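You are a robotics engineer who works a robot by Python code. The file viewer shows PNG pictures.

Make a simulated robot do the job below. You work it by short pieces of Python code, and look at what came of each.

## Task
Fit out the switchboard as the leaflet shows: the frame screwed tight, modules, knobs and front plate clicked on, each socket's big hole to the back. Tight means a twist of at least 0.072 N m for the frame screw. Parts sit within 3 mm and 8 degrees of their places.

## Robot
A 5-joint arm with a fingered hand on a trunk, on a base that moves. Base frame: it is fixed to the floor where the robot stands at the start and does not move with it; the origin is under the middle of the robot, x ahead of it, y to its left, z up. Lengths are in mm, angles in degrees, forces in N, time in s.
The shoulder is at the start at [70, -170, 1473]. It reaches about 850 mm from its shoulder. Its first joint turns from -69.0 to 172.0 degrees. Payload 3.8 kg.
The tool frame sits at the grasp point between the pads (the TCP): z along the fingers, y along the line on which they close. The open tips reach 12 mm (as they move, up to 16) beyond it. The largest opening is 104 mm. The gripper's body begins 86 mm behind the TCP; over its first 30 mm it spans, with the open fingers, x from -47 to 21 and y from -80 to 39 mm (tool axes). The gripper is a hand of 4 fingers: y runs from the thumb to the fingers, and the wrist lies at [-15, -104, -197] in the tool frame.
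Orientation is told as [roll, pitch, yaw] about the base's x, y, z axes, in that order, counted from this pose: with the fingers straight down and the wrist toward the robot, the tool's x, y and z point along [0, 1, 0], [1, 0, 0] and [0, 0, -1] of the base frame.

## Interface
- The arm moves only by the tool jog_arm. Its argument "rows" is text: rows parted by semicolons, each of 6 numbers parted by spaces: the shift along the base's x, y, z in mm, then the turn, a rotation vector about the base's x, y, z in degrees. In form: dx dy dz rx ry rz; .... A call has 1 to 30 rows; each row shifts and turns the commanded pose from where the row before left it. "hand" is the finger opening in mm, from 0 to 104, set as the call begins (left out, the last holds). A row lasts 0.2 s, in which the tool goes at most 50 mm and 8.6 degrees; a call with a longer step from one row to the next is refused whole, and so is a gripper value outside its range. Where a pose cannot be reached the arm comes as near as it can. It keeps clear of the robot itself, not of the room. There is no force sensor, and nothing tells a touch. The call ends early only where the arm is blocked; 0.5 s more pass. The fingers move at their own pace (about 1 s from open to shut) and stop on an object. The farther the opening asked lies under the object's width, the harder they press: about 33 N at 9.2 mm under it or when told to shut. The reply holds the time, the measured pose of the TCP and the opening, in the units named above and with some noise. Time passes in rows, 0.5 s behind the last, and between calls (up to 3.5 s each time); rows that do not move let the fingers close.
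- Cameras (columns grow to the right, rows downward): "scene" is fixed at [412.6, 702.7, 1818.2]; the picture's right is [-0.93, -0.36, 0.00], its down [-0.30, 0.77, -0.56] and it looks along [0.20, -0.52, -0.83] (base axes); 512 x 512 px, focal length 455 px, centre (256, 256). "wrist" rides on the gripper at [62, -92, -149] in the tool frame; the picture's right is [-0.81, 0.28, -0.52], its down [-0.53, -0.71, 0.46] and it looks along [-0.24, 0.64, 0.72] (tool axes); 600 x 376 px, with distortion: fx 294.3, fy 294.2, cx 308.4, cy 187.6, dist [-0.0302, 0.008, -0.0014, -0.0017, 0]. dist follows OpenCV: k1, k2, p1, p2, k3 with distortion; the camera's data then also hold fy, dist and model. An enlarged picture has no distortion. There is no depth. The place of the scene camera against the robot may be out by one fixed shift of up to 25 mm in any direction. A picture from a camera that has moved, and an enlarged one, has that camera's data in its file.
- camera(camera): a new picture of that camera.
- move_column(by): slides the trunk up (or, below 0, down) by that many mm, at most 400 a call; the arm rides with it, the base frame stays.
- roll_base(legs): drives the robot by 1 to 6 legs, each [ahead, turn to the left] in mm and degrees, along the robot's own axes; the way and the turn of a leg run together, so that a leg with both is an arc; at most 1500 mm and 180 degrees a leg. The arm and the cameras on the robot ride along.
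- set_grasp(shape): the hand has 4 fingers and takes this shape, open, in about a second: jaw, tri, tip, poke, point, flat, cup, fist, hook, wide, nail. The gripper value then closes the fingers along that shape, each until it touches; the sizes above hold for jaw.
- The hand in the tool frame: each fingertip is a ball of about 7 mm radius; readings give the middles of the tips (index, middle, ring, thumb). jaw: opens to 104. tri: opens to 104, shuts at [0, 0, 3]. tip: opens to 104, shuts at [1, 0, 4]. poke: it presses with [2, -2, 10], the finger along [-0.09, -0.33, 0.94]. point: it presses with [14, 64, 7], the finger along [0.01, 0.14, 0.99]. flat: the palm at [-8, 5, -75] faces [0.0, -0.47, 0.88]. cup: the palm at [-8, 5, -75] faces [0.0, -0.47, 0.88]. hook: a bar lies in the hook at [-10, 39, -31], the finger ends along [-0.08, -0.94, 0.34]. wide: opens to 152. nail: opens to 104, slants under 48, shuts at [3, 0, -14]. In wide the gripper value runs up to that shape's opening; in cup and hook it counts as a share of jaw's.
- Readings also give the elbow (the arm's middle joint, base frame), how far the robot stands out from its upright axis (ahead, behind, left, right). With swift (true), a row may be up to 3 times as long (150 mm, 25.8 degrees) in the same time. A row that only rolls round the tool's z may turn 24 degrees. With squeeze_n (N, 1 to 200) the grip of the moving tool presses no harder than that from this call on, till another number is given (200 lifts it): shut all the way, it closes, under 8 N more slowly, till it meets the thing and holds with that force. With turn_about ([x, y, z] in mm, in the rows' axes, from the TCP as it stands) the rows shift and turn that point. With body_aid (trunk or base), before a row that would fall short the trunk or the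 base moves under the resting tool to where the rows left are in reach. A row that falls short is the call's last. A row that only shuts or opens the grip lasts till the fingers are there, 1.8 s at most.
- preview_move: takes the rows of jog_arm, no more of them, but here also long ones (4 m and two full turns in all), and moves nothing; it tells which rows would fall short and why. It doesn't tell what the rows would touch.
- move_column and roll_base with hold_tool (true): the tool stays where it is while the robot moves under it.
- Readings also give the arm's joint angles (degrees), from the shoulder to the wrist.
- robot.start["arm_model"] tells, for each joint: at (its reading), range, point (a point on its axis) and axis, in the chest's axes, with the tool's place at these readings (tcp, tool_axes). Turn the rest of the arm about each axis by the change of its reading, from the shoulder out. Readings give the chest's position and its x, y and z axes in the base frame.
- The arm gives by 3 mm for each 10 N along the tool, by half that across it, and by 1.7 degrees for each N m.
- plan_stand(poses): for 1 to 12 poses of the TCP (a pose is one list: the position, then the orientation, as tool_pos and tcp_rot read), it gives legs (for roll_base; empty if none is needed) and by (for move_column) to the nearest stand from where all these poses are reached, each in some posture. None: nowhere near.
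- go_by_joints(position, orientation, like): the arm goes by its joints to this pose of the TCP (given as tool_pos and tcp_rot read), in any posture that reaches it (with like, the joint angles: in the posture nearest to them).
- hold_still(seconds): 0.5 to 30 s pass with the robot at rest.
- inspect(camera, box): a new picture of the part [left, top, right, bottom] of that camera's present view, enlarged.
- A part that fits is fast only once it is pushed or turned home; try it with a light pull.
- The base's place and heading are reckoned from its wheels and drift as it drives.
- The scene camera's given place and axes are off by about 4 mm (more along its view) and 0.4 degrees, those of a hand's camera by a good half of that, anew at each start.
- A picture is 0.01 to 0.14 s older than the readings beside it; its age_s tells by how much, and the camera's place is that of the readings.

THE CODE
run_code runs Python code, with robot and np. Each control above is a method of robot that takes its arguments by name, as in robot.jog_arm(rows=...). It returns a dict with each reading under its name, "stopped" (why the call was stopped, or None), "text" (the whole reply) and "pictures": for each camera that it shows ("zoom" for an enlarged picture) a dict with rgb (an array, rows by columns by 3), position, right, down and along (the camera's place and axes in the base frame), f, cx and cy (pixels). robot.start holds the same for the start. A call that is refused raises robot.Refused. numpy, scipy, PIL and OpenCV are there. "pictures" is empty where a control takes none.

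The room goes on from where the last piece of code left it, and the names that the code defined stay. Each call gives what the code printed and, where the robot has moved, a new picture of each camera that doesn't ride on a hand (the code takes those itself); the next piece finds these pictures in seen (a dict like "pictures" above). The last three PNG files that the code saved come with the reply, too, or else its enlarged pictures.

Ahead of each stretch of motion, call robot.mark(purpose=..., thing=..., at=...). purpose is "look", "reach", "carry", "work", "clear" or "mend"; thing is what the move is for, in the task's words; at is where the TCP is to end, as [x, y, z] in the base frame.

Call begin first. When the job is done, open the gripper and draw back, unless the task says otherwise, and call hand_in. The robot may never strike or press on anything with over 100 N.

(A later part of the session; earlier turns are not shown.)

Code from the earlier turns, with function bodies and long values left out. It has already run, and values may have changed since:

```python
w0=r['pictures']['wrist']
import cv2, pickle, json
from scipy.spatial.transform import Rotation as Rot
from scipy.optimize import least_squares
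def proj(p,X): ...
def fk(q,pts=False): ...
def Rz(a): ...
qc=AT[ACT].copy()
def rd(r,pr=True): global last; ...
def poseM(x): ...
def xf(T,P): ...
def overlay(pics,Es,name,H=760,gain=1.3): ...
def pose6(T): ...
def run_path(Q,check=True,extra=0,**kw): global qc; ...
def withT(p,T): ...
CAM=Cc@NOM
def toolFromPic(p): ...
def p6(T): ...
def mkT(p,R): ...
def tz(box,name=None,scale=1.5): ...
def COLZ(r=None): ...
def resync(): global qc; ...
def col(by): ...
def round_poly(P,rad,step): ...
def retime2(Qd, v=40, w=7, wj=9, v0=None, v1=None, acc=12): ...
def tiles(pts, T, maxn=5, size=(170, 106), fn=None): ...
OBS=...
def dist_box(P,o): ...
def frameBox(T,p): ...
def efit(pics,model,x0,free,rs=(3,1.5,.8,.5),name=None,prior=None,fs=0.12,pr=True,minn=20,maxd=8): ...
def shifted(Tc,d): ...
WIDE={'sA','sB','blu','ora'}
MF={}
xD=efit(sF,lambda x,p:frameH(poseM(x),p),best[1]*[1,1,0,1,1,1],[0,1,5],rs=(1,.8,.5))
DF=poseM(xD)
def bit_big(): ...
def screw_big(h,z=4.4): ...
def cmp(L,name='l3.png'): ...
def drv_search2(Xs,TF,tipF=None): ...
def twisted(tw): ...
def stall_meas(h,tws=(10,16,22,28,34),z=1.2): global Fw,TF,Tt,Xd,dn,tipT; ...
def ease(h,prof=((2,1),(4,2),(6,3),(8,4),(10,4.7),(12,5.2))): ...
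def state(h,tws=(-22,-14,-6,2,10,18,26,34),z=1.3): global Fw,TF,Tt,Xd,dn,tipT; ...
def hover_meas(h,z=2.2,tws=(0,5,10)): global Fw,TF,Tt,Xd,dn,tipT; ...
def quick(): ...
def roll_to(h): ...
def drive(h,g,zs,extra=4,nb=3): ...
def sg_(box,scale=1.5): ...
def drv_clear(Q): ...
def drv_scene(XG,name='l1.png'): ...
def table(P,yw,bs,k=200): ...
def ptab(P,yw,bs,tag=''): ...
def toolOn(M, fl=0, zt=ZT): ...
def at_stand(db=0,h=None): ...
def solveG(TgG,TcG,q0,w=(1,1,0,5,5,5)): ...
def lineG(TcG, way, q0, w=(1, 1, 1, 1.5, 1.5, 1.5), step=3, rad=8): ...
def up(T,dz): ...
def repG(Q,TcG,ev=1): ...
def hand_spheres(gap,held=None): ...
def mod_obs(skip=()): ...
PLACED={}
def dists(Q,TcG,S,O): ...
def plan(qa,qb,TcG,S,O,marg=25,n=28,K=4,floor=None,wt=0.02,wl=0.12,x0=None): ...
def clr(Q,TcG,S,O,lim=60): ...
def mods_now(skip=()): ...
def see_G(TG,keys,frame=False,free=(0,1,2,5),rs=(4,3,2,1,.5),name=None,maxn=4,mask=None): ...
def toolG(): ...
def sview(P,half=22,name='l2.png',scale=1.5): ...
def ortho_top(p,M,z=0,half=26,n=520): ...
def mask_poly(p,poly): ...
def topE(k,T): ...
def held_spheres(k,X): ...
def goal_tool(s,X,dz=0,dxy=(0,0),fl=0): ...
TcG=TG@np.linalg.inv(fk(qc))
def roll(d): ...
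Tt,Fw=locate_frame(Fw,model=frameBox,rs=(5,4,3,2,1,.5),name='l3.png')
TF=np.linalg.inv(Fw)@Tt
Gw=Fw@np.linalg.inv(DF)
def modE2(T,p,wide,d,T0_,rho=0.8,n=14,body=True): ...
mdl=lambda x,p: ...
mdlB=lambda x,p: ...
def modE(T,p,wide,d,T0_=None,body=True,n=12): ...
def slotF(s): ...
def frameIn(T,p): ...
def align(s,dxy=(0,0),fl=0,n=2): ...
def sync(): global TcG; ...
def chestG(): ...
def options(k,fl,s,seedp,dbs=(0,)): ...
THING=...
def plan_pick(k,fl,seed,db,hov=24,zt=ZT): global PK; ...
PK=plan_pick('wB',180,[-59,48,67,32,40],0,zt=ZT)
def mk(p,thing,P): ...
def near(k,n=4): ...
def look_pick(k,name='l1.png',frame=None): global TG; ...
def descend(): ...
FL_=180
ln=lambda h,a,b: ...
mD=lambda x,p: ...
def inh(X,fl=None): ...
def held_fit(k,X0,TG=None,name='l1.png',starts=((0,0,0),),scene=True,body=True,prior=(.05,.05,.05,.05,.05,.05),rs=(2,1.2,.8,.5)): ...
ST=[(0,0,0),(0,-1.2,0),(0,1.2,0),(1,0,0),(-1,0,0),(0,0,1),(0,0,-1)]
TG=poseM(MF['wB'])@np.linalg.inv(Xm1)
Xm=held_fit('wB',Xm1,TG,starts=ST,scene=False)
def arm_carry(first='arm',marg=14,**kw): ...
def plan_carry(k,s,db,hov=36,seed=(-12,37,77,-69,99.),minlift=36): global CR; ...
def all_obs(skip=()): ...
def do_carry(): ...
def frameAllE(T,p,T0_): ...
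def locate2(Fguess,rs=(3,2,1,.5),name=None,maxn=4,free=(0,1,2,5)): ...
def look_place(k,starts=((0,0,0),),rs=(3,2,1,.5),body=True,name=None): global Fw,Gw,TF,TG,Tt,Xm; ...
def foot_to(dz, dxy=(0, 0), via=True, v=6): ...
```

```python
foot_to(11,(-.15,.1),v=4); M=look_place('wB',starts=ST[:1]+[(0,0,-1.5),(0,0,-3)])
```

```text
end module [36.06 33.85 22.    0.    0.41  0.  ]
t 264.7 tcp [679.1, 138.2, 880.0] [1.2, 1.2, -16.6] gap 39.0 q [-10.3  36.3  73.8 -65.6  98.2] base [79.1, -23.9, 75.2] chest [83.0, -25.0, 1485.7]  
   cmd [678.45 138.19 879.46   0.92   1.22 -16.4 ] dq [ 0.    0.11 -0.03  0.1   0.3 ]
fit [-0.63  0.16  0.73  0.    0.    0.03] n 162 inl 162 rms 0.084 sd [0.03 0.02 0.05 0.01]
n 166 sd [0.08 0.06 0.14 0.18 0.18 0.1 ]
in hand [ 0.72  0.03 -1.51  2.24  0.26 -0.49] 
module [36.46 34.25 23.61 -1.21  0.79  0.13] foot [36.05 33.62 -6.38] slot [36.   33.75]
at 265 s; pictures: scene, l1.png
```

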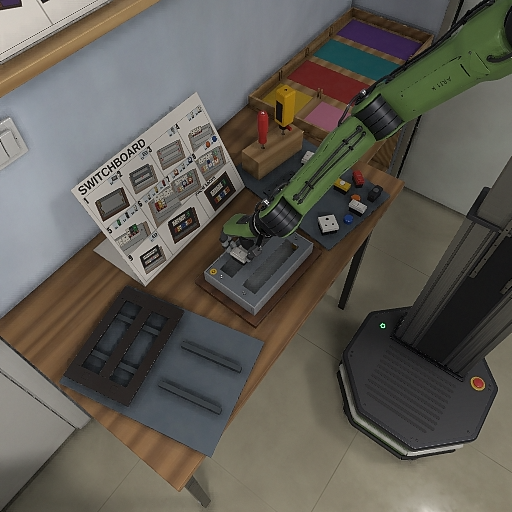

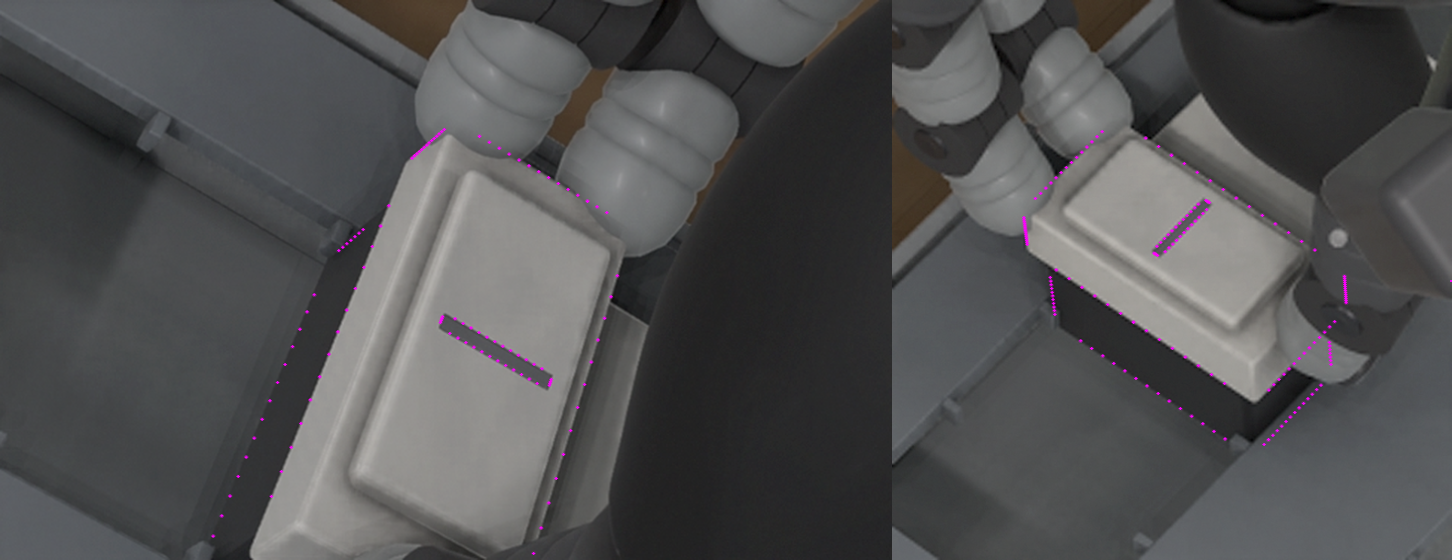

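```python
mk('work',THING['wB'],goal_tool('B2',Xm,fl=180)[:3,3]); col(-16.3); print(last['fingertips']); M=look_place('wB',starts=[(0,0,0),(0,0,-1.5),(0,0,-3)],body=False); print(TF[2,3])
```

```text
t 265.6 tcp [677.8, 139.5, 866.3] [1.4, 1.3, -16.5] gap 38.2 q [-10.   36.1  73.4 -65.3  98. ] base [79.1, -23.9, 75.2] chest [80.6, -24.5, 1474.0]  
[[8.1, 23.5, 4.4], [-9.5, 23.7, 3.4], [-25.1, -4.7, -66.4], [-0.1, -26.4, 1.0]]
fit [ 1.46 -0.37  0.54  0.    0.   -0.02] n 148 inl 145 rms 0.069 sd [0.03 0.02 0.05 0.02]
n 167 sd [0.08 0.06 0.14 0.19 0.21 0.11]
in hand [0.48 1.26 0.23 1.8  0.11 0.35] 
module [36.1  33.93 11.39 -0.66  0.8   1.02] foot [ 35.68  33.57 -18.61] slot [36.   33.75]
11.161819871772991
at 266 s; pictures: scene, l1.png
```

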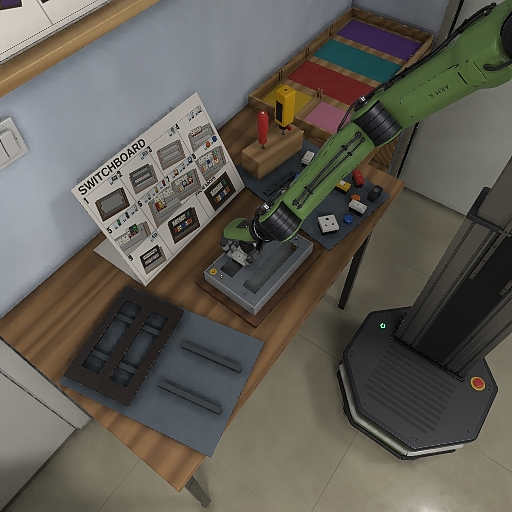

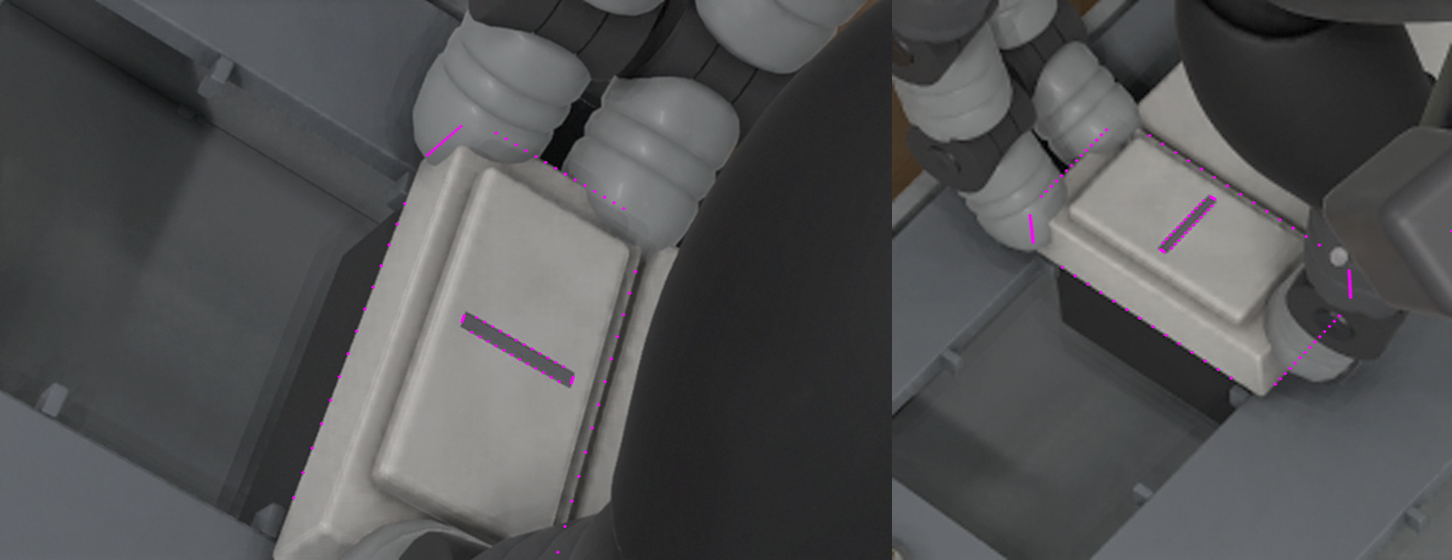

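```python
def pull(k,d=6.5,**kw):
    z0=TF[2,3]; x0=inh(Xm)[2]; T=chestG(); Qd=lineG(T,[up(T@fk(qc),d)],qc,step=1); run_path(retime2(Qd,v=3,w=2,v0=3,v1=2.5),squeeze_n=4)
    M=look_place(k,starts=[(0,0,0),(0,0,1.5),(0,0,3),(0,0,4.5)],body=False,**kw); print('hand rose',round(TF[2,3]-z0,1),'module slid in hand',round(x0-inh(Xm)[2],1),'cap top',round(M[2,3],1)); return M
M=pull('wB')
options('sB',0,'B1',[-12,30,60,-70,130],(-30,0,30,60))
```

```text
t 266.8 tcp [677.8, 140.5, 869.3] [0.8, 1.1, -16.4] gap 33.8 q [-10.5  36.4  74.5 -66.3  98.1] base [79.1, -23.9, 75.2] chest [82.7, -25.1, 1472.3]  
   cmd [677.7  137.86 871.99   0.87   0.79 -16.4 ] dq [ 0.47 -0.31 -1.09  0.7  -0.26]
fit [ 0.47  0.4  -0.49  0.    0.   -0.04] n 138 inl 138 rms 0.068 sd [0.03 0.02 0.06 0.02]
n 180 sd [0.08 0.06 0.15 0.19 0.2  0.11]
in hand [ 0.68  0.61 -2.72  1.36  1.05 -0.02] 
module [35.93 33.75 10.7  -0.6  -0.24  0.66] foot [ 36.06  33.44 -19.29] slot [36.   33.75]
hand rose 2.3 module slid in hand 3.0 cap top 10.7
-30 pick [-34.  27.  91. -84. 141.] h 1477 m 30  | place [ -1.  37.  76. -76.  92.] h 1416 m 38 
0 pick [-38.  27.  92. -81. 142.] h 1478 m 28  | place [ -5.  37.  76. -73.  95.] h 1438 m 42 
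30 pick [-42.  28.  93. -78. 145.] h 1477 m 23  | place [-10.  37.  76. -70.  98.] h 1455 m 45 
60 pick [-47.  29.  94. -76. 147.] h 1472 m 19  | place [-15.  37.  77. -67. 101.] h 1468 m 48
at 267 s; pictures: scene, l1.png
```

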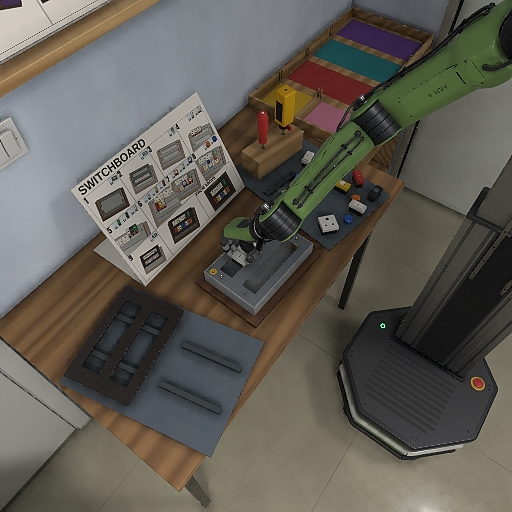

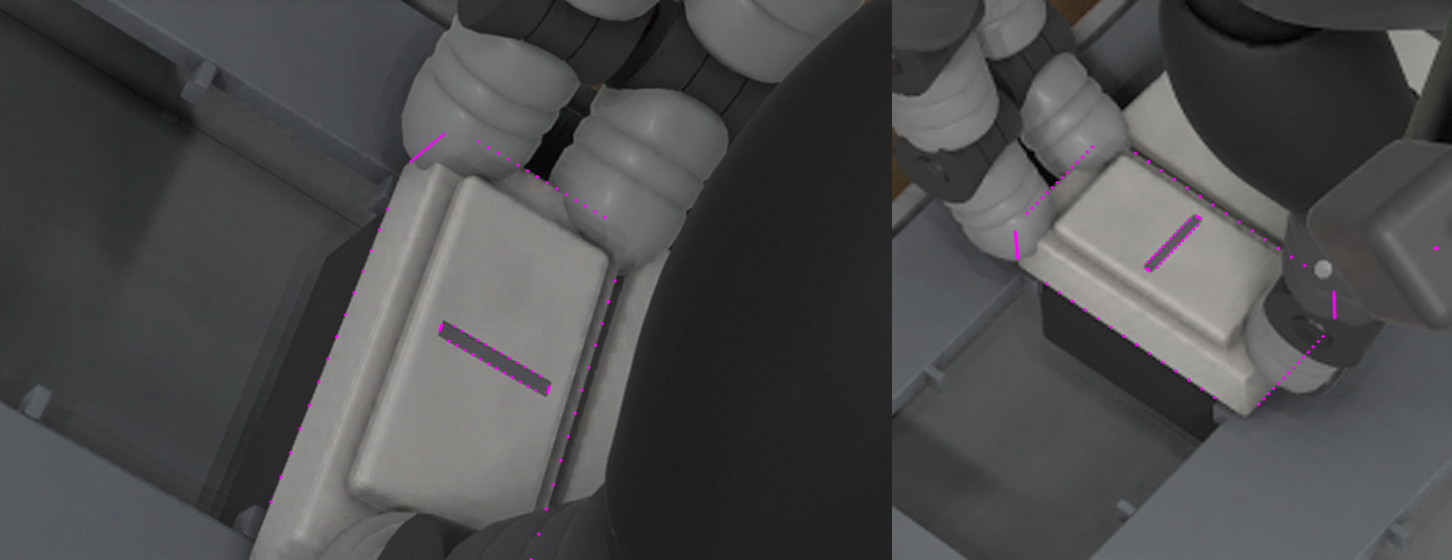

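```python
PLACED['wB']=slotF('B2'); ZT=0.8
def plan_pick(k,fl,seed,db,hov=24,zt=None,tol=11,marg=18,gap=58,lift0=18,first='arm'):
    global PK
    zt=ZT if zt is None else zt; resync(); T0=chestG(); Tp=toolOn(poseM(MF[k]),fl,zt); q,e=solveG(Tp,shifted(T0,db),np.array(seed,float)); assert np.abs(e[[0,1,3,4,5]]).max()<.05
    dh=min(e[2],1486-COLZ()); dh=0 if abs(dh)<tol else dh; TcP=up(shifted(T0,db),dh); Qv=lineG(TcP,[Tp,up(Tp,hov)],q); qh=Qv[-1]
    pre=max(dh,0); TcU=up(T0,pre); S=hand_spheres(gap); O=all_obs(); Qa=lineG(TcU,[up(TcU@fk(qc),lift0-pre)],qc,step=2) if pre<lift0-2 else np.array([qc])
    Ta=TcU if first=='arm' else shifted(TcU,db); Qb=plan(Qa[-1],qh,Ta,S,O,marg=marg); repG(Qb,Ta,10); clr(Qb,Ta,S,O,30)
    if db:
        D={}
        for b in np.linspace(0,db,25):
            for j,v in dists([qh if first=='arm' else Qa[-1]],shifted(TcU,b),S,O).items(): D[j]=min(D.get(j,1e9),v[0])
        print('roll',{j:int(v) for j,v in D.items() if v<30})
    PK=dict(k=k,fl=fl,db=db,dh=dh,qh=qh,qp=q,Tp=Tp,zt=zt,Qa=Qa,Qb=Qb,gap=gap,first=first); print('dh',round(dh,1),'ideal',round(e[2],1),'pick',q.round(0),'hover',qh.round(0),pose6(TcP@fk(qh)),'grasp',pose6(TcP@fk(lineG(TcP,[Tp],qh)[-1]))); return PK
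def do_reach(prev):
    global FL_
    P=PK; mk('clear',prev,TG[:3,3]+[0,0,max(20,P['dh'])]); qs=qc.copy()
    if P['dh']>0 or (P['db'] and P['first']!='arm'):
        if len(P['Qa'])>1: run_path(np.vstack([[qs],retime2(P['Qa'],v=10,v0=5,v1=6)]),hand=P['gap'])
        else: rd(robot.jog_arm(rows='0 0 0 0 0 0',hand=P['gap']))
        if P['dh']>0: col(P['dh'])
        mk('reach',THING[P['k']],P['Tp'][:3,3])
        if P['db'] and P['first']!='arm': roll(P['db'])
        run_path(retime2(P['Qb'],v=40,w=8,v0=14,v1=8))
    else:
        rd(robot.jog_arm(rows='0 0 0 0 0 0',hand=P['gap'])); mk('reach',THING[P['k']],P['Tp'][:3,3])
        run_path(retime2(np.vstack([P['Qa'],P['Qb'][1:]]),v=40,w=8,v0=8,v1=8))
    if P['db'] and P['first']=='arm':
        roll(P['db'])
        if P['dh']>=0: rd(robot.hold_still(seconds=0.5),False)
    if P['dh']<0: col(P['dh'])
    FL_=P['fl']
plan_pick('sB',0,[-38,27,92,-81,142],0);
```

```text
[-12.  38.  79. -70.  99.] [30. 26. 32.] [ 0.7 -0.5 -2.4]
[-15.  39.  84. -75. 106.] [25. 16. 45.] [ 2.2 -1.4 -7.5]
[-18.  39.  87. -77. 113.] [20. -3. 45.] [  3.9  -1.6 -12.2]
[-23.  39.  90. -77. 117.] [  9. -36.  38.] [  3.6  -1.4 -14.5]
[-29.  38.  96. -81. 121.] [-16. -80.  35.] [  1.1  -1.1 -16. ]
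[-35.  36. 101. -85. 127.] [ -44. -126.   36.] [ -0.3  -1.  -21.6]
[-38.  34. 103. -88. 137.] [ -63. -162.   31.] [  1.3  -1.4 -31.6]
[-40.  31. 102. -88. 144.] [ -74. -191.   20.] [  2.7  -1.6 -39.1]
[-42.  30. 100. -87. 145.] [ -83. -216.    9.] [  1.2  -1.4 -40.6]
[-42.  30. 100. -87. 145.] [ -83. -216.    9.] [  1.2  -1.4 -40.6]
{'box': 15, 'sB': 11, 'psA': 14, 'pwB': 10}
dh 0 ideal 8.9 pick [-38.  27.  92. -81. 142.] hover [-42.  30. 100. -87. 145.] [ -82.93 -215.67    8.63    1.21   -1.38  -40.63] grasp [ -82.63 -215.67  -15.15    0.31   -0.37  -41.18]
at 267 s; pictures: none, as the robot has not moved
```

```python
do_reach('white switch'); look_pick('sB',name=None); descend()
def look_grip(k):
    global Xm,TG
    look_pick(k,name=None); X=np.linalg.inv(TG)@poseM(MF[k])
    Xm=held_fit(k,X,TG,starts=ST,scene=False,prior=(.05,.05,.3,3,3,.05),rs=(1.5,1,.6,.4)); print('by neighbours',inh(X),'own',inh(Xm))
look_grip('sB')
```

```text
t 268.1 tcp [678.3, 137.1, 869.8] [0.9, 1.1, -16.4] gap 57.0 q [-10.7  36.5  74.8 -66.5  98.2] base [79.1, -23.9, 75.2] chest [82.5, -25.5, 1472.4]  
t 271.1 tcp [508.0, -69.1, 862.3] [1.1, -1.1, -54.8] gap 57.3 q [-41.6  29.7 100.2 -86.6 144.9] base [79.1, -23.9, 75.2] chest [82.4, -25.5, 1472.4]  
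   cmd [508.63 -69.15 862.39   1.25  -1.08 -54.78] dq [-0.04 -0.15  0.07 -0.1   0.01]
fit [-2.74 -0.4   1.95  0.    0.    0.12] n 265 inl 169 rms 0.139 sd [0.06 0.04 0.05 0.02]
['sB', 'wD', 'blu', 'wC'] read [ -83.73 -216.92    7.49    1.13   -1.46  -40.71] 
seen [ -80.99 -216.52    5.54    1.13   -1.46  -40.83] 
goal [ -82.53 -215.67  -15.08    0.      0.    -41.38]
end [ -82.62 -215.67  -15.15    0.29   -0.34  -41.2 ]
t 272.3 tcp [507.4, -66.8, 841.5] [0.2, 0.0, -55.2] gap 57.3 q [-39.1  28.1  95.1 -83.3 143. ] base [79.1, -23.9, 75.2] chest [82.4, -25.5, 1472.4]  
   cmd [505.66 -68.18 841.49   0.3    0.08 -55.27] dq [ 0.1   0.08 -0.14  0.07 -0.2 ]
fit [-2.19  0.38  0.64  0.    0.    0.02] n 288 inl 198 rms 0.148 sd [0.06 0.07 0.07 0.01]
['sB', 'wD', 'blu', 'grn', 'wC'] read [ -84.74 -213.56  -13.41    0.31   -0.27  -40.96] 
seen [ -82.56 -213.94  -14.05    0.31   -0.27  -40.98] 
goal [ -82.53 -215.67  -15.08    0.      0.    -41.38]
n 144 sd [0.09 0.05 0.14 0.04 0.05 0.08]
by neighbours [ 1.15 -1.29 -1.83 -0.32  0.26 -0.41] own [ 0.76 -1.18 -2.28 -0.32  0.25 -0.36]
at 272 s; pictures: scene, l1.png
```

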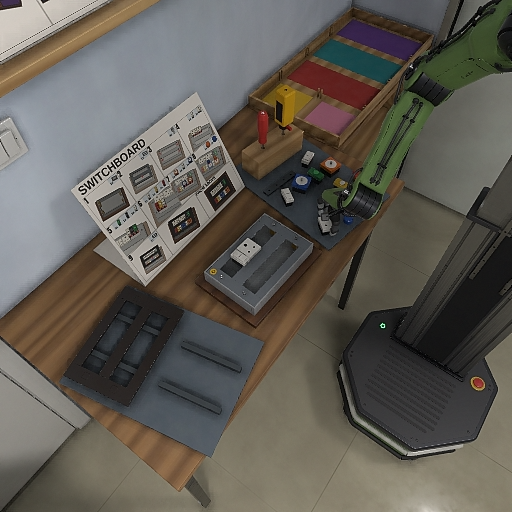

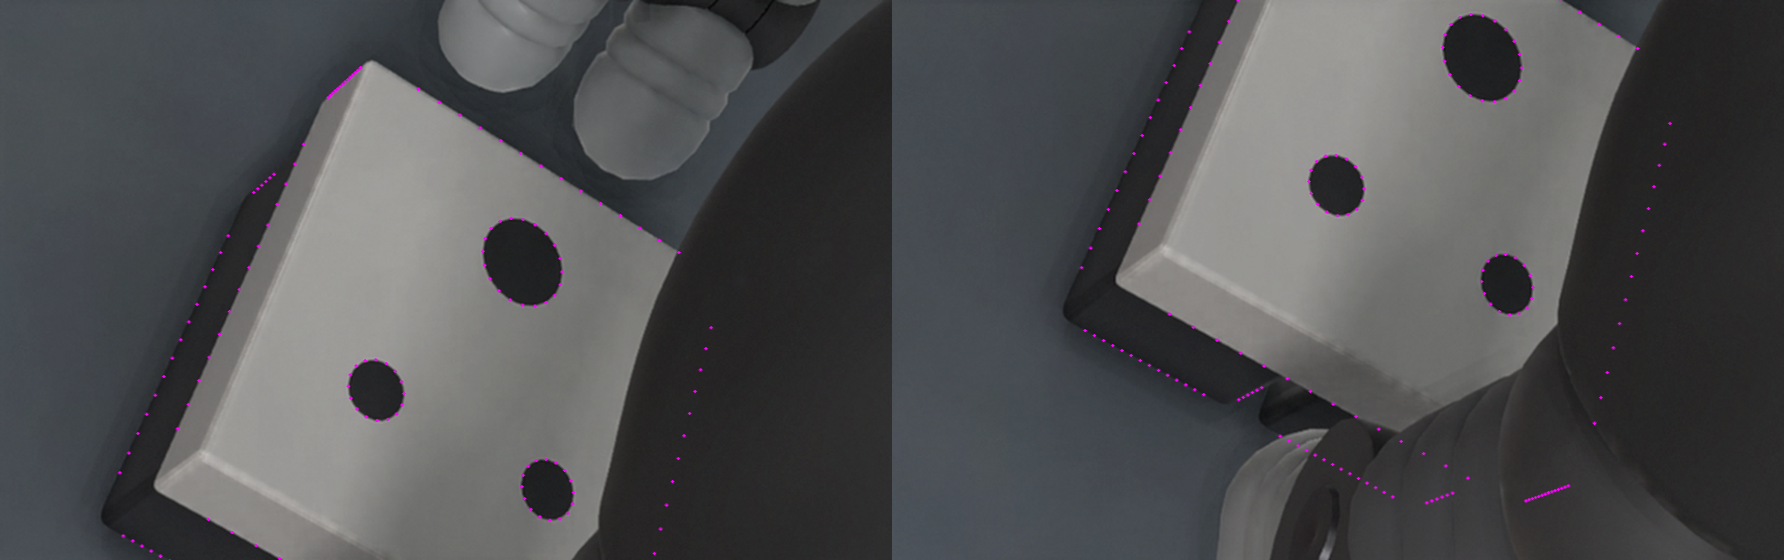

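```python
def fix_grip(k,zt=None):
    global TG,Xm
    zt=PK['zt'] if zt is None else zt; TG=poseM(MF[k])@np.linalg.inv(Xm); sync(); Tp=toolOn(poseM(MF[k]),FL_,zt); Qd=lineG(TcG,[Tp],qc,step=.7,rad=1); run_path(np.array([Qd[0],Qd[-1]])); TG=TcG@fk(qc); Xm=np.linalg.inv(TG)@poseM(MF[k])
def grip(k,f=10,hand=34):
    global Xm
    r=rd(robot.jog_arm(rows='0 0 0 0 0 0',hand=hand,squeeze_n=f)); print(r['fingertips']); Xm=held_fit(k,Xm,TG,starts=ST,scene=False,prior=(.05,.05,.3,.3,.3,.05)); print('in hand',inh(Xm))
fix_grip('sB',0.3); grip('sB',12)
plan_carry('sB','B1',0,minlift=0); print(CR['lift'],CR['rest'])
```

```text
t 272.8 tcp [505.8, -68.8, 840.2] [0.2, 0.1, -55.2] gap 57.3 q [-39.1  28.1  94.9 -83.  143. ] base [79.1, -23.9, 75.2] chest [82.4, -25.5, 1472.4]  
   cmd [506.17 -69.04 839.34   0.16   0.04 -55.3 ] dq [-0.14  0.19  0.31  0.04 -0.01]
t 274.3 tcp [506.0, -69.0, 840.3] [0.2, 0.0, -55.2] gap 38.2 q [-39.1  28.1  94.9 -83.  143.1] base [79.1, -23.9, 75.2] chest [82.4, -25.6, 1472.4]  
[[7.8, 26.8, 4.2], [-8.7, 27.2, 3.3], [-25.6, -7.5, -60.1], [0.2, -26.9, 2.8]]
n 144 sd [0.1  0.06 0.16 0.17 0.16 0.09]
in hand [ 0.22 -0.41 -1.46 -0.19  0.04 -0.05]
lift 0 then 0 h place 1438 [ -6.  37.  78. -74.  96.] [32.62 61.03 48.41  0.17 -0.36 -3.01]
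0 0
at 274 s; pictures: scene, l1.png
```

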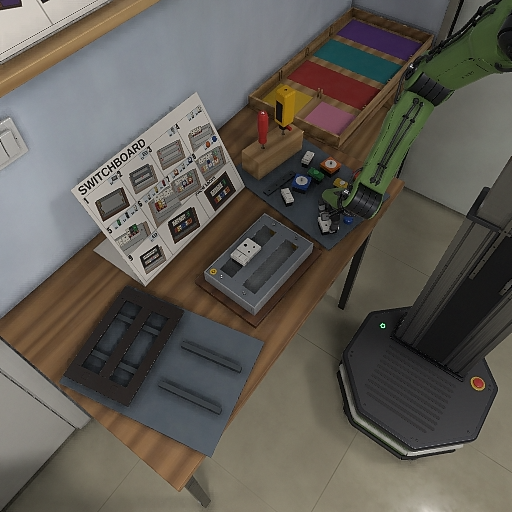

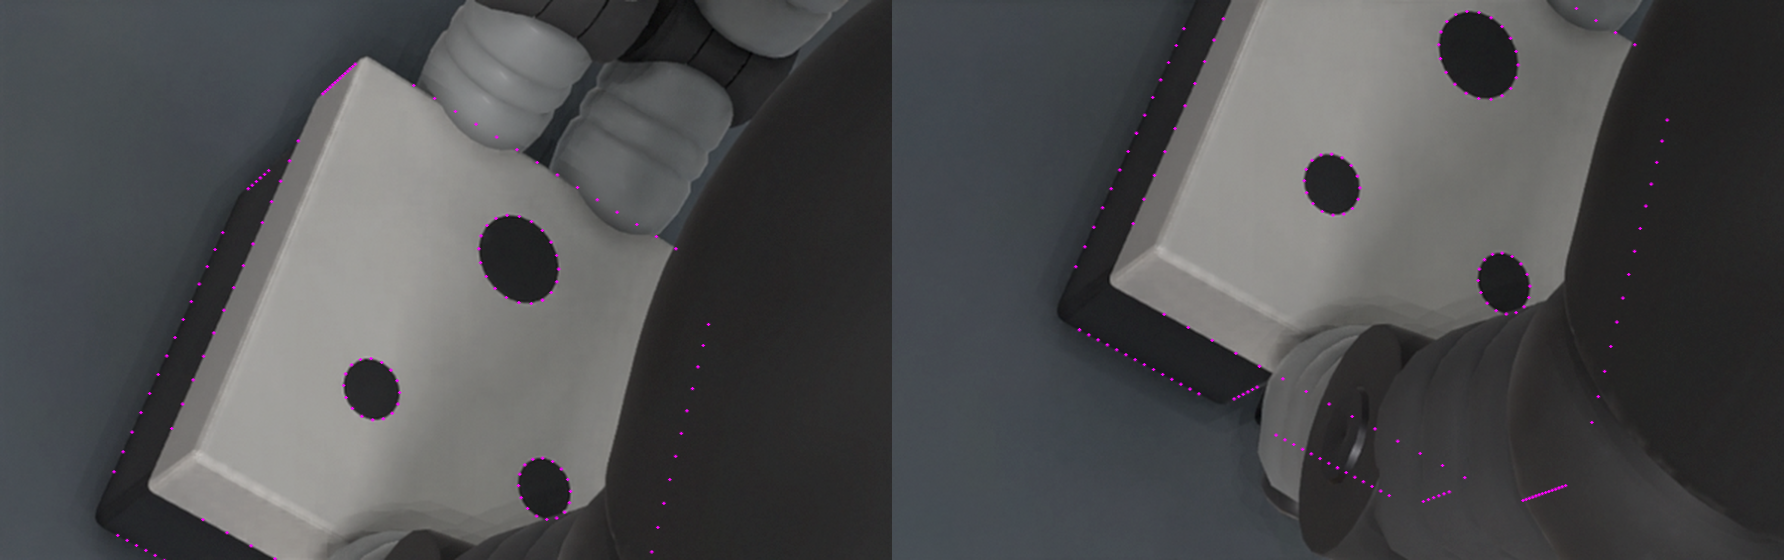

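```python
def arm_carry(first='arm',marg=14,lift0=30,**kw):
    T0=CR['TcU']; T=T0 if first=='arm' else shifted(T0,CR['db']); rem=lift0-CR['lift']
    Qa=lineG(T0,[up(T0@fk(qc),rem)],qc,step=2) if rem>2 else np.array([qc])
    Qb=plan(Qa[-1],CR['qP'],T,CR['S'],CR['O'],marg=marg,**kw); repG(Qb,T,10); clr(Qb,T,CR['S'],CR['O'],30); CR['Qa']=Qa; CR['Q']=Qb; CR['first']=first
    if CR['db']:
        q=CR['qP'] if first=='arm' else Qa[-1]; D={}
        for b in np.linspace(0,CR['db'],25):
            for j,v in dists([q],shifted(T0,b),CR['S'],CR['O']).items(): D[j]=min(D.get(j,1e9),v[0])
        print('roll',{j:int(v) for j,v in D.items() if v<30})
def do_carry():
    mk('carry',THING[CR['k']]+' to its slot',CR['Tg'][:3,3])
    if CR['lift']: col(CR['lift'])
    if CR['db'] and CR['first']!='arm':
        if len(CR['Qa'])>1: run_path(retime2(CR['Qa'],v=14,v0=6,v1=6))
        roll(CR['db']); run_path(retime2(CR['Q'],v=40,w=8,v0=12,v1=7))
    else: run_path(retime2(np.vstack([CR['Qa'],CR['Q'][1:]]),v=40,w=8,v0=8,v1=7))
    if CR['db'] and CR['first']=='arm':
        roll(CR['db'])
        if not CR['rest']: rd(robot.hold_still(seconds=0.5),False)
    if CR['rest']: col(CR['rest'])
arm_carry()
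```

```text
[-43.  30. 102. -88. 145.] [ -83. -216.   14.] [  1.3  -1.5 -40.6]
[-42.  31. 102. -86. 140.] [ -79. -204.   13.] [ -0.2  -0.8 -35.7]
[-41.  34. 104. -86. 136.] [ -70. -183.   26.] [ -1.   -0.7 -29.4]
[-40.  37. 107. -87. 130.] [ -57. -155.   45.] [ -1.5  -1.4 -22.3]
[-36.  39. 105. -87. 124.] [ -38. -115.   54.] [ -1.4  -2.1 -16.5]
[-27.  40.  99. -84. 117.] [-13. -54.  56.] [  0.4  -2.2 -12.4]
[-17.  39.  91. -80. 109.] [12. 16. 61.] [ 3.2 -1.7 -9. ]
[ -9.  39.  84. -76. 102.] [28. 57. 62.] [ 3.5 -1.2 -5.8]
[ -6.  37.  78. -74.  96.] [33. 61. 48.] [ 0.2 -0.4 -3. ]
[ -6.  37.  78. -74.  96.] [33. 61. 48.] [ 0.2 -0.4 -3. ]
{'box': 11, 'table': 25, 'psA': 12, 'pwB': 5}
at 274 s; pictures: none, as the robot has not moved
```

```python
do_carry(); M=look_place('sB',starts=ST,rs=(5,4,3,2,1,.5),name='l2.png')
```

```text
t 277.6 tcp [685.4, 172.1, 906.0] [0.6, -0.1, -17.1] gap 37.7 q [ -6.5  37.3  78.7 -74.4  96.1] base [79.1, -23.9, 75.2] chest [82.5, -25.6, 1472.4]  
   cmd [685.59 172.43 906.04   0.53  -0.16 -16.9 ] dq [-0.22  0.03  0.31 -0.16  0.32]
fit [-0.84  1.42  1.66  0.    0.    0.02] n 77 inl 75 rms 0.102 sd [0.03 0.04 0.08 0.02]
n 194 sd [0.1  0.05 0.16 0.17 0.16 0.09]
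in hand [ 0.53 -0.36 -2.44  0.48 -0.77 -0.39] 
module [33.34 67.41 47.53  0.94 -1.25 -0.33] foot [34.   67.9  17.54] slot [36.  67.5]
at 278 s; pictures: scene, l2.png, l1.png
```

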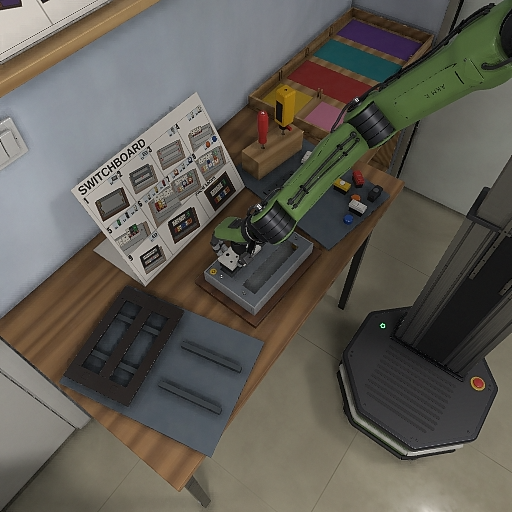

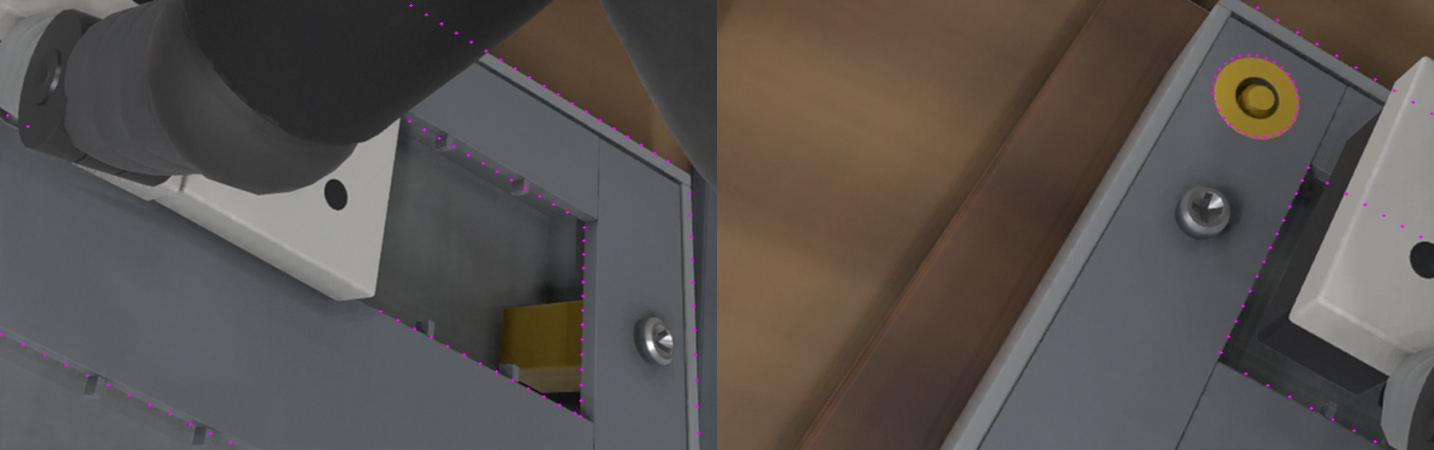

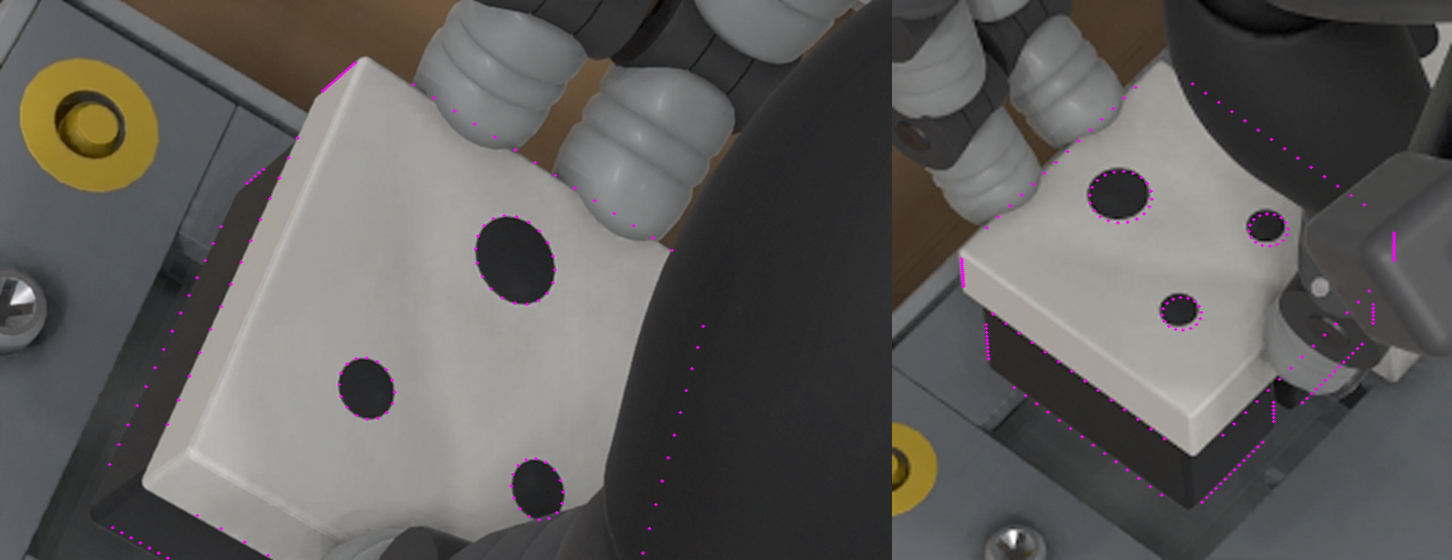

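```python
HP2=[(372,112),(600,112),(600,376),(500,376),(500,305),(330,306),(279,300),(279,268),(321,262),(323,245),(332,229),(314,220),(294,210),(294,190),(315,165),(365,122)]
def mask_held(p,k,X):
    mask_poly(p,HP2)
    if k is not None:
        W=(22.2 if k in WIDE else 11)+1.5; C=xf(X,np.array([[x,y,z] for x in(-24,24) for y in(-W,W) for z in(3,-12)]+[[x,y,-31] for x in(-21,21) for y in(-W+1,W-1)]))
        m=p['mask'].astype(np.uint8); cv2.fillConvexPoly(m,cv2.convexHull(proj(p,C).round().astype(np.int32)),0); p['mask']=m>0
    return p
def tiles2(pts,k,X,maxn=5,size=(170,106)):
    base=withT({a:v for a,v in w0.items() if a!='rgb'},CAM); base['rgb']=np.zeros((376,600,3),np.uint8); ok=(pts-CAM[:3,3])@CAM[:3,2]>40; uv=proj(base,pts[ok]); uv=uv[(uv[:,0]>3)&(uv[:,0]<597)&(uv[:,1]>3)&(uv[:,1]<373)]
    m=mask_held(base,k,X)['mask']; uv=uv[m[uv[:,1].astype(int),uv[:,0].astype(int)]]; out=[]
    xs,ys=np.meshgrid(np.arange(0,601-size[0],10),np.arange(0,377-size[1],10)); xs=xs.ravel()[:,None]; ys=ys.ravel()[:,None]
    while len(uv)>6 and len(out)<maxn:
        I=(uv[:,0]>xs+4)&(uv[:,0]<xs+size[0]-4)&(uv[:,1]>ys+4)&(uv[:,1]<ys+size[1]-4); b=I.sum(1).argmax(); x,y=int(xs[b,0]),int(ys[b,0])
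        out.append(mask_held(tz([x,y,x+size[0],y+size[1]],scale=1.5),k,X)); uv=uv[~I[b]]
    return out
def locate2(Fguess,k=None,Xh=None,rs=(3,2,1,.5),name=None,maxn=5):
    w=robot.camera(camera='wrist')['pictures']['wrist']; Tt=toolFromPic(w); X=np.linalg.inv(Tt)@Fguess
    E=frameAllE(X,{'position':CAM[:3,3],'along':CAM[:3,2]},X); ps=tiles2(E[:,:3],k,Xh,maxn); mdl=lambda x,p:frameAllE(X@poseM(x),p,X)
    x=efit(ps,mdl,np.zeros(6),(0,1,2,5),rs=rs,pr=False); x=efit(ps,mdl,x,range(6),rs=(.6,.4),prior=lambda y:y[3:5]*1.0)
    if name: overlay(ps[:2],[mdl(x,p) for p in ps[:2]],name,H=450)
    return Tt,Tt@X@poseM(x)
def look_place(k,starts=((0,0,0),),rs=(3,2,1,.5),body=True,name=None):
    global Tt,Fw,TF,TG,Gw,Xm
    Tt,F=locate2(Fw,k,Xm,rs=rs,name=name); TF=np.linalg.inv(F)@Tt; TG=DF@TF
    x=p6(F); x[3:5]=p6(Fw)[3:5]*.7+x[3:5]*.3; Fw=poseM(x); Fw[:3,3]+=Tt[:3,3]-(Fw@TF)[:3,3]; Gw=Fw@np.linalg.inv(DF)
    Xm=held_fit(k,Xm,TG,starts=starts,body=body,rs=(1.5,1,.6,.4)); M=TF@Xm@mkT(np.zeros(3),Rz(CR['fl'])); print('in hand',inh(Xm),'\nmodule',p6(M),'foot',xf(M,[0,0,-30]),'slot',slotF(CR['s'])[:2,3])
    return M
M=look_place('sB',starts=ST,name='l2.png')
```

```text
fit [ 0.3  -0.37 -1.18 -0.35 -0.36 -0.06] n 113 inl 112 rms 0.069 sd [0.04 0.04 0.13 0.03 0.09 0.02]
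n 233 sd [0.07 0.05 0.13 0.18 0.13 0.09]
in hand [ 0.93 -0.49 -3.18  0.12 -0.42 -0.37] 
module [33.68 67.4  48.16  0.92 -0.54 -0.25] foot [33.96 67.88 18.17] slot [36.  67.5]
at 278 s; pictures: l2.png, l1.png
```

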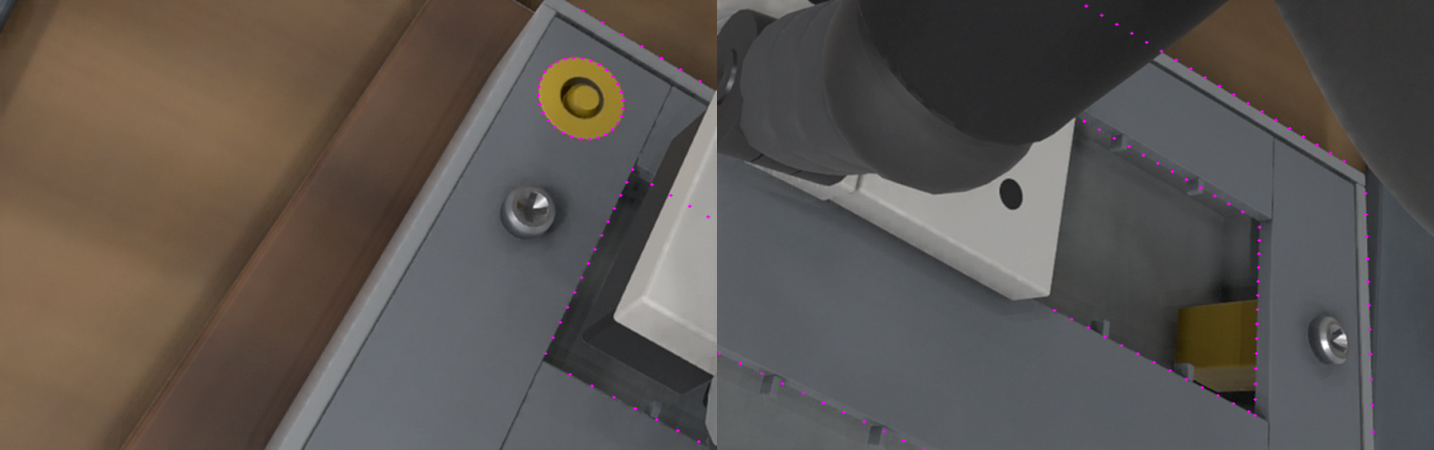

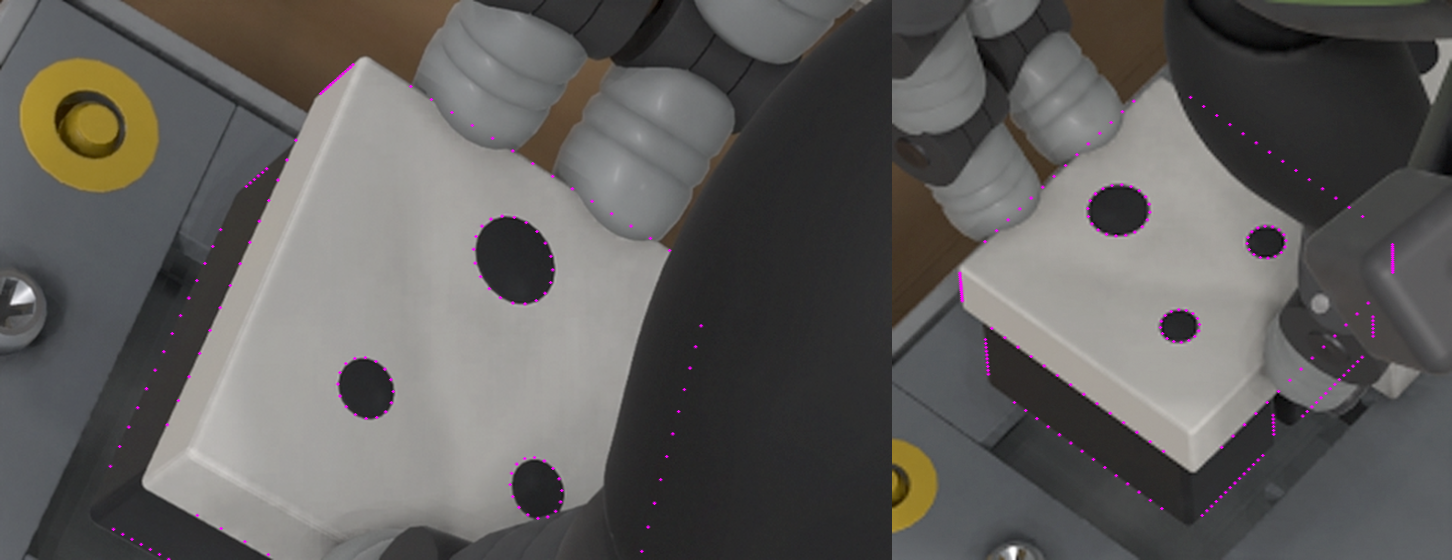

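```python
foot_to(22,(0,.2)); M=look_place('sB',starts=ST[:1]+ST[-2:])
```

```text
end module [36.25 67.67 33.    0.05  0.47  0.01]
t 278.7 tcp [688.0, 171.0, 891.4] [-0.2, 0.8, -17.1] gap 37.7 q [ -4.6  36.2  74.  -71.8  94.4] base [79.1, -23.9, 75.2] chest [82.6, -25.6, 1472.4]  
   cmd [687.49 171.17 891.1   -0.25   0.83 -16.81] dq [-0.01  0.03 -0.   -0.12  0.23]
fit [ 0.52 -1.16 -1.13 -0.1  -0.36  0.13] n 102 inl 102 rms 0.067 sd [0.04 0.04 0.12 0.03 0.09 0.02]
n 227 sd [0.09 0.06 0.17 0.24 0.23 0.09]
in hand [ 0.48 -0.25 -2.52 -0.11  0.1  -0.53] 
module [36.73 68.14 34.45 -0.33  1.04 -0.33] foot [36.18 67.97  4.46] slot [36.  67.5]
at 279 s; pictures: scene, l1.png
```

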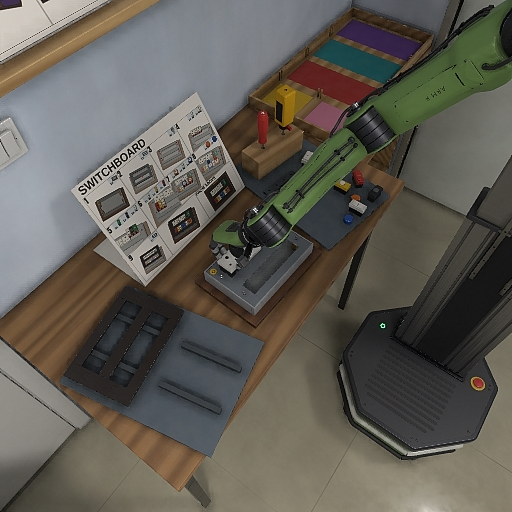

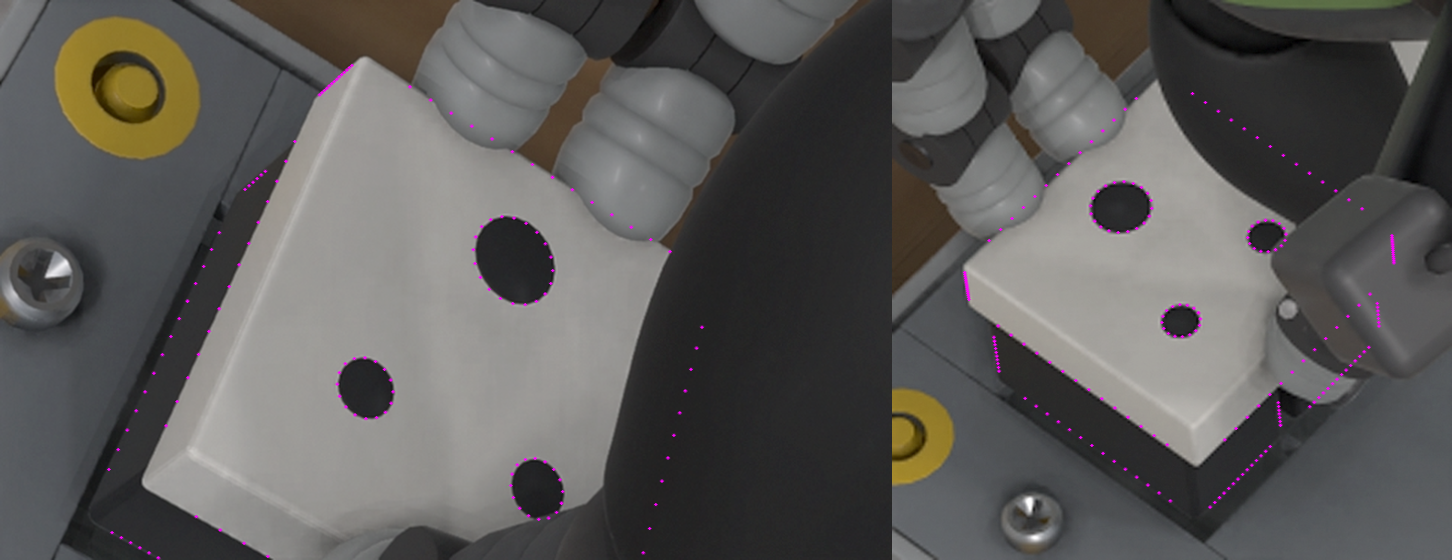

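```python
def insert(k,M,over=5.0,two=True):
    if two:
        x0=inh(Xm)[2]; col(-(M[2,3]-22)); M=look_place(k,starts=[(0,0,0),(0,0,-1.5)])
        if M[2,3]>25.5: raise RuntimeError('did not go in')
    mk('work',THING[k],goal_tool(CR['s'],Xm,fl=CR['fl'])[:3,3]); col(-(M[2,3]-11+over)); print(last['fingertips'])
    M=look_place(k,starts=[(0,0,0),(0,0,-1.5),(0,0,-3),(0,0,-4.5)],body=False); print('TCP z',round(TF[2,3],1)); return M
M=insert('sB',M,over=5)
```

```text
t 279.6 tcp [688.3, 172.5, 880.3] [-0.2, 0.6, -17.0] gap 36.3 q [ -4.8  36.4  74.6 -72.3  94.5] base [79.1, -23.9, 75.2] chest [82.3, -25.1, 1457.5]  
fit [-1.65 -1.04  0.91 -0.1  -0.12 -0.14] n 81 inl 81 rms 0.050 sd [0.04 0.04 0.13 0.03 0.11 0.02]
n 226 sd [0.07 0.05 0.13 0.18 0.16 0.08]
in hand [ 0.29 -0.39 -2.29 -1.04 -0.74 -0.45] 
module [36.27 68.02 23.24 -1.2  -0.13 -0.23] foot [36.34 67.39 -6.76] slot [36.  67.5]
t 280.6 tcp [688.6, 171.9, 865.8] [-0.1, 0.4, -17.1] gap 35.3 q [ -4.8  36.5  74.8 -72.4  94.6] base [79.1, -23.9, 75.2] chest [81.6, -24.5, 1442.3]  
[[8.3, 24.1, 3.8], [-9.6, 23.6, 3.8], [-25.7, -3.8, -66.0], [1.1, -25.3, 3.4]]
fit [ 2.41 -0.41 -0.94 -0.15 -0.11 -0.07] n 88 inl 87 rms 0.056 sd [0.04 0.04 0.12 0.03 0.1  0.02]
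n 181 sd [0.07 0.05 0.13 0.19 0.17 0.08]
in hand [ 0.21 -1.97 -0.53  0.78 -0.22  0.21] 
module [36.14 67.09 11.12  0.74  0.33  0.47] foot [ 35.97  67.48 -18.88] slot [36.  67.5]
TCP z 11.6
at 281 s; pictures: scene, l1.png
```

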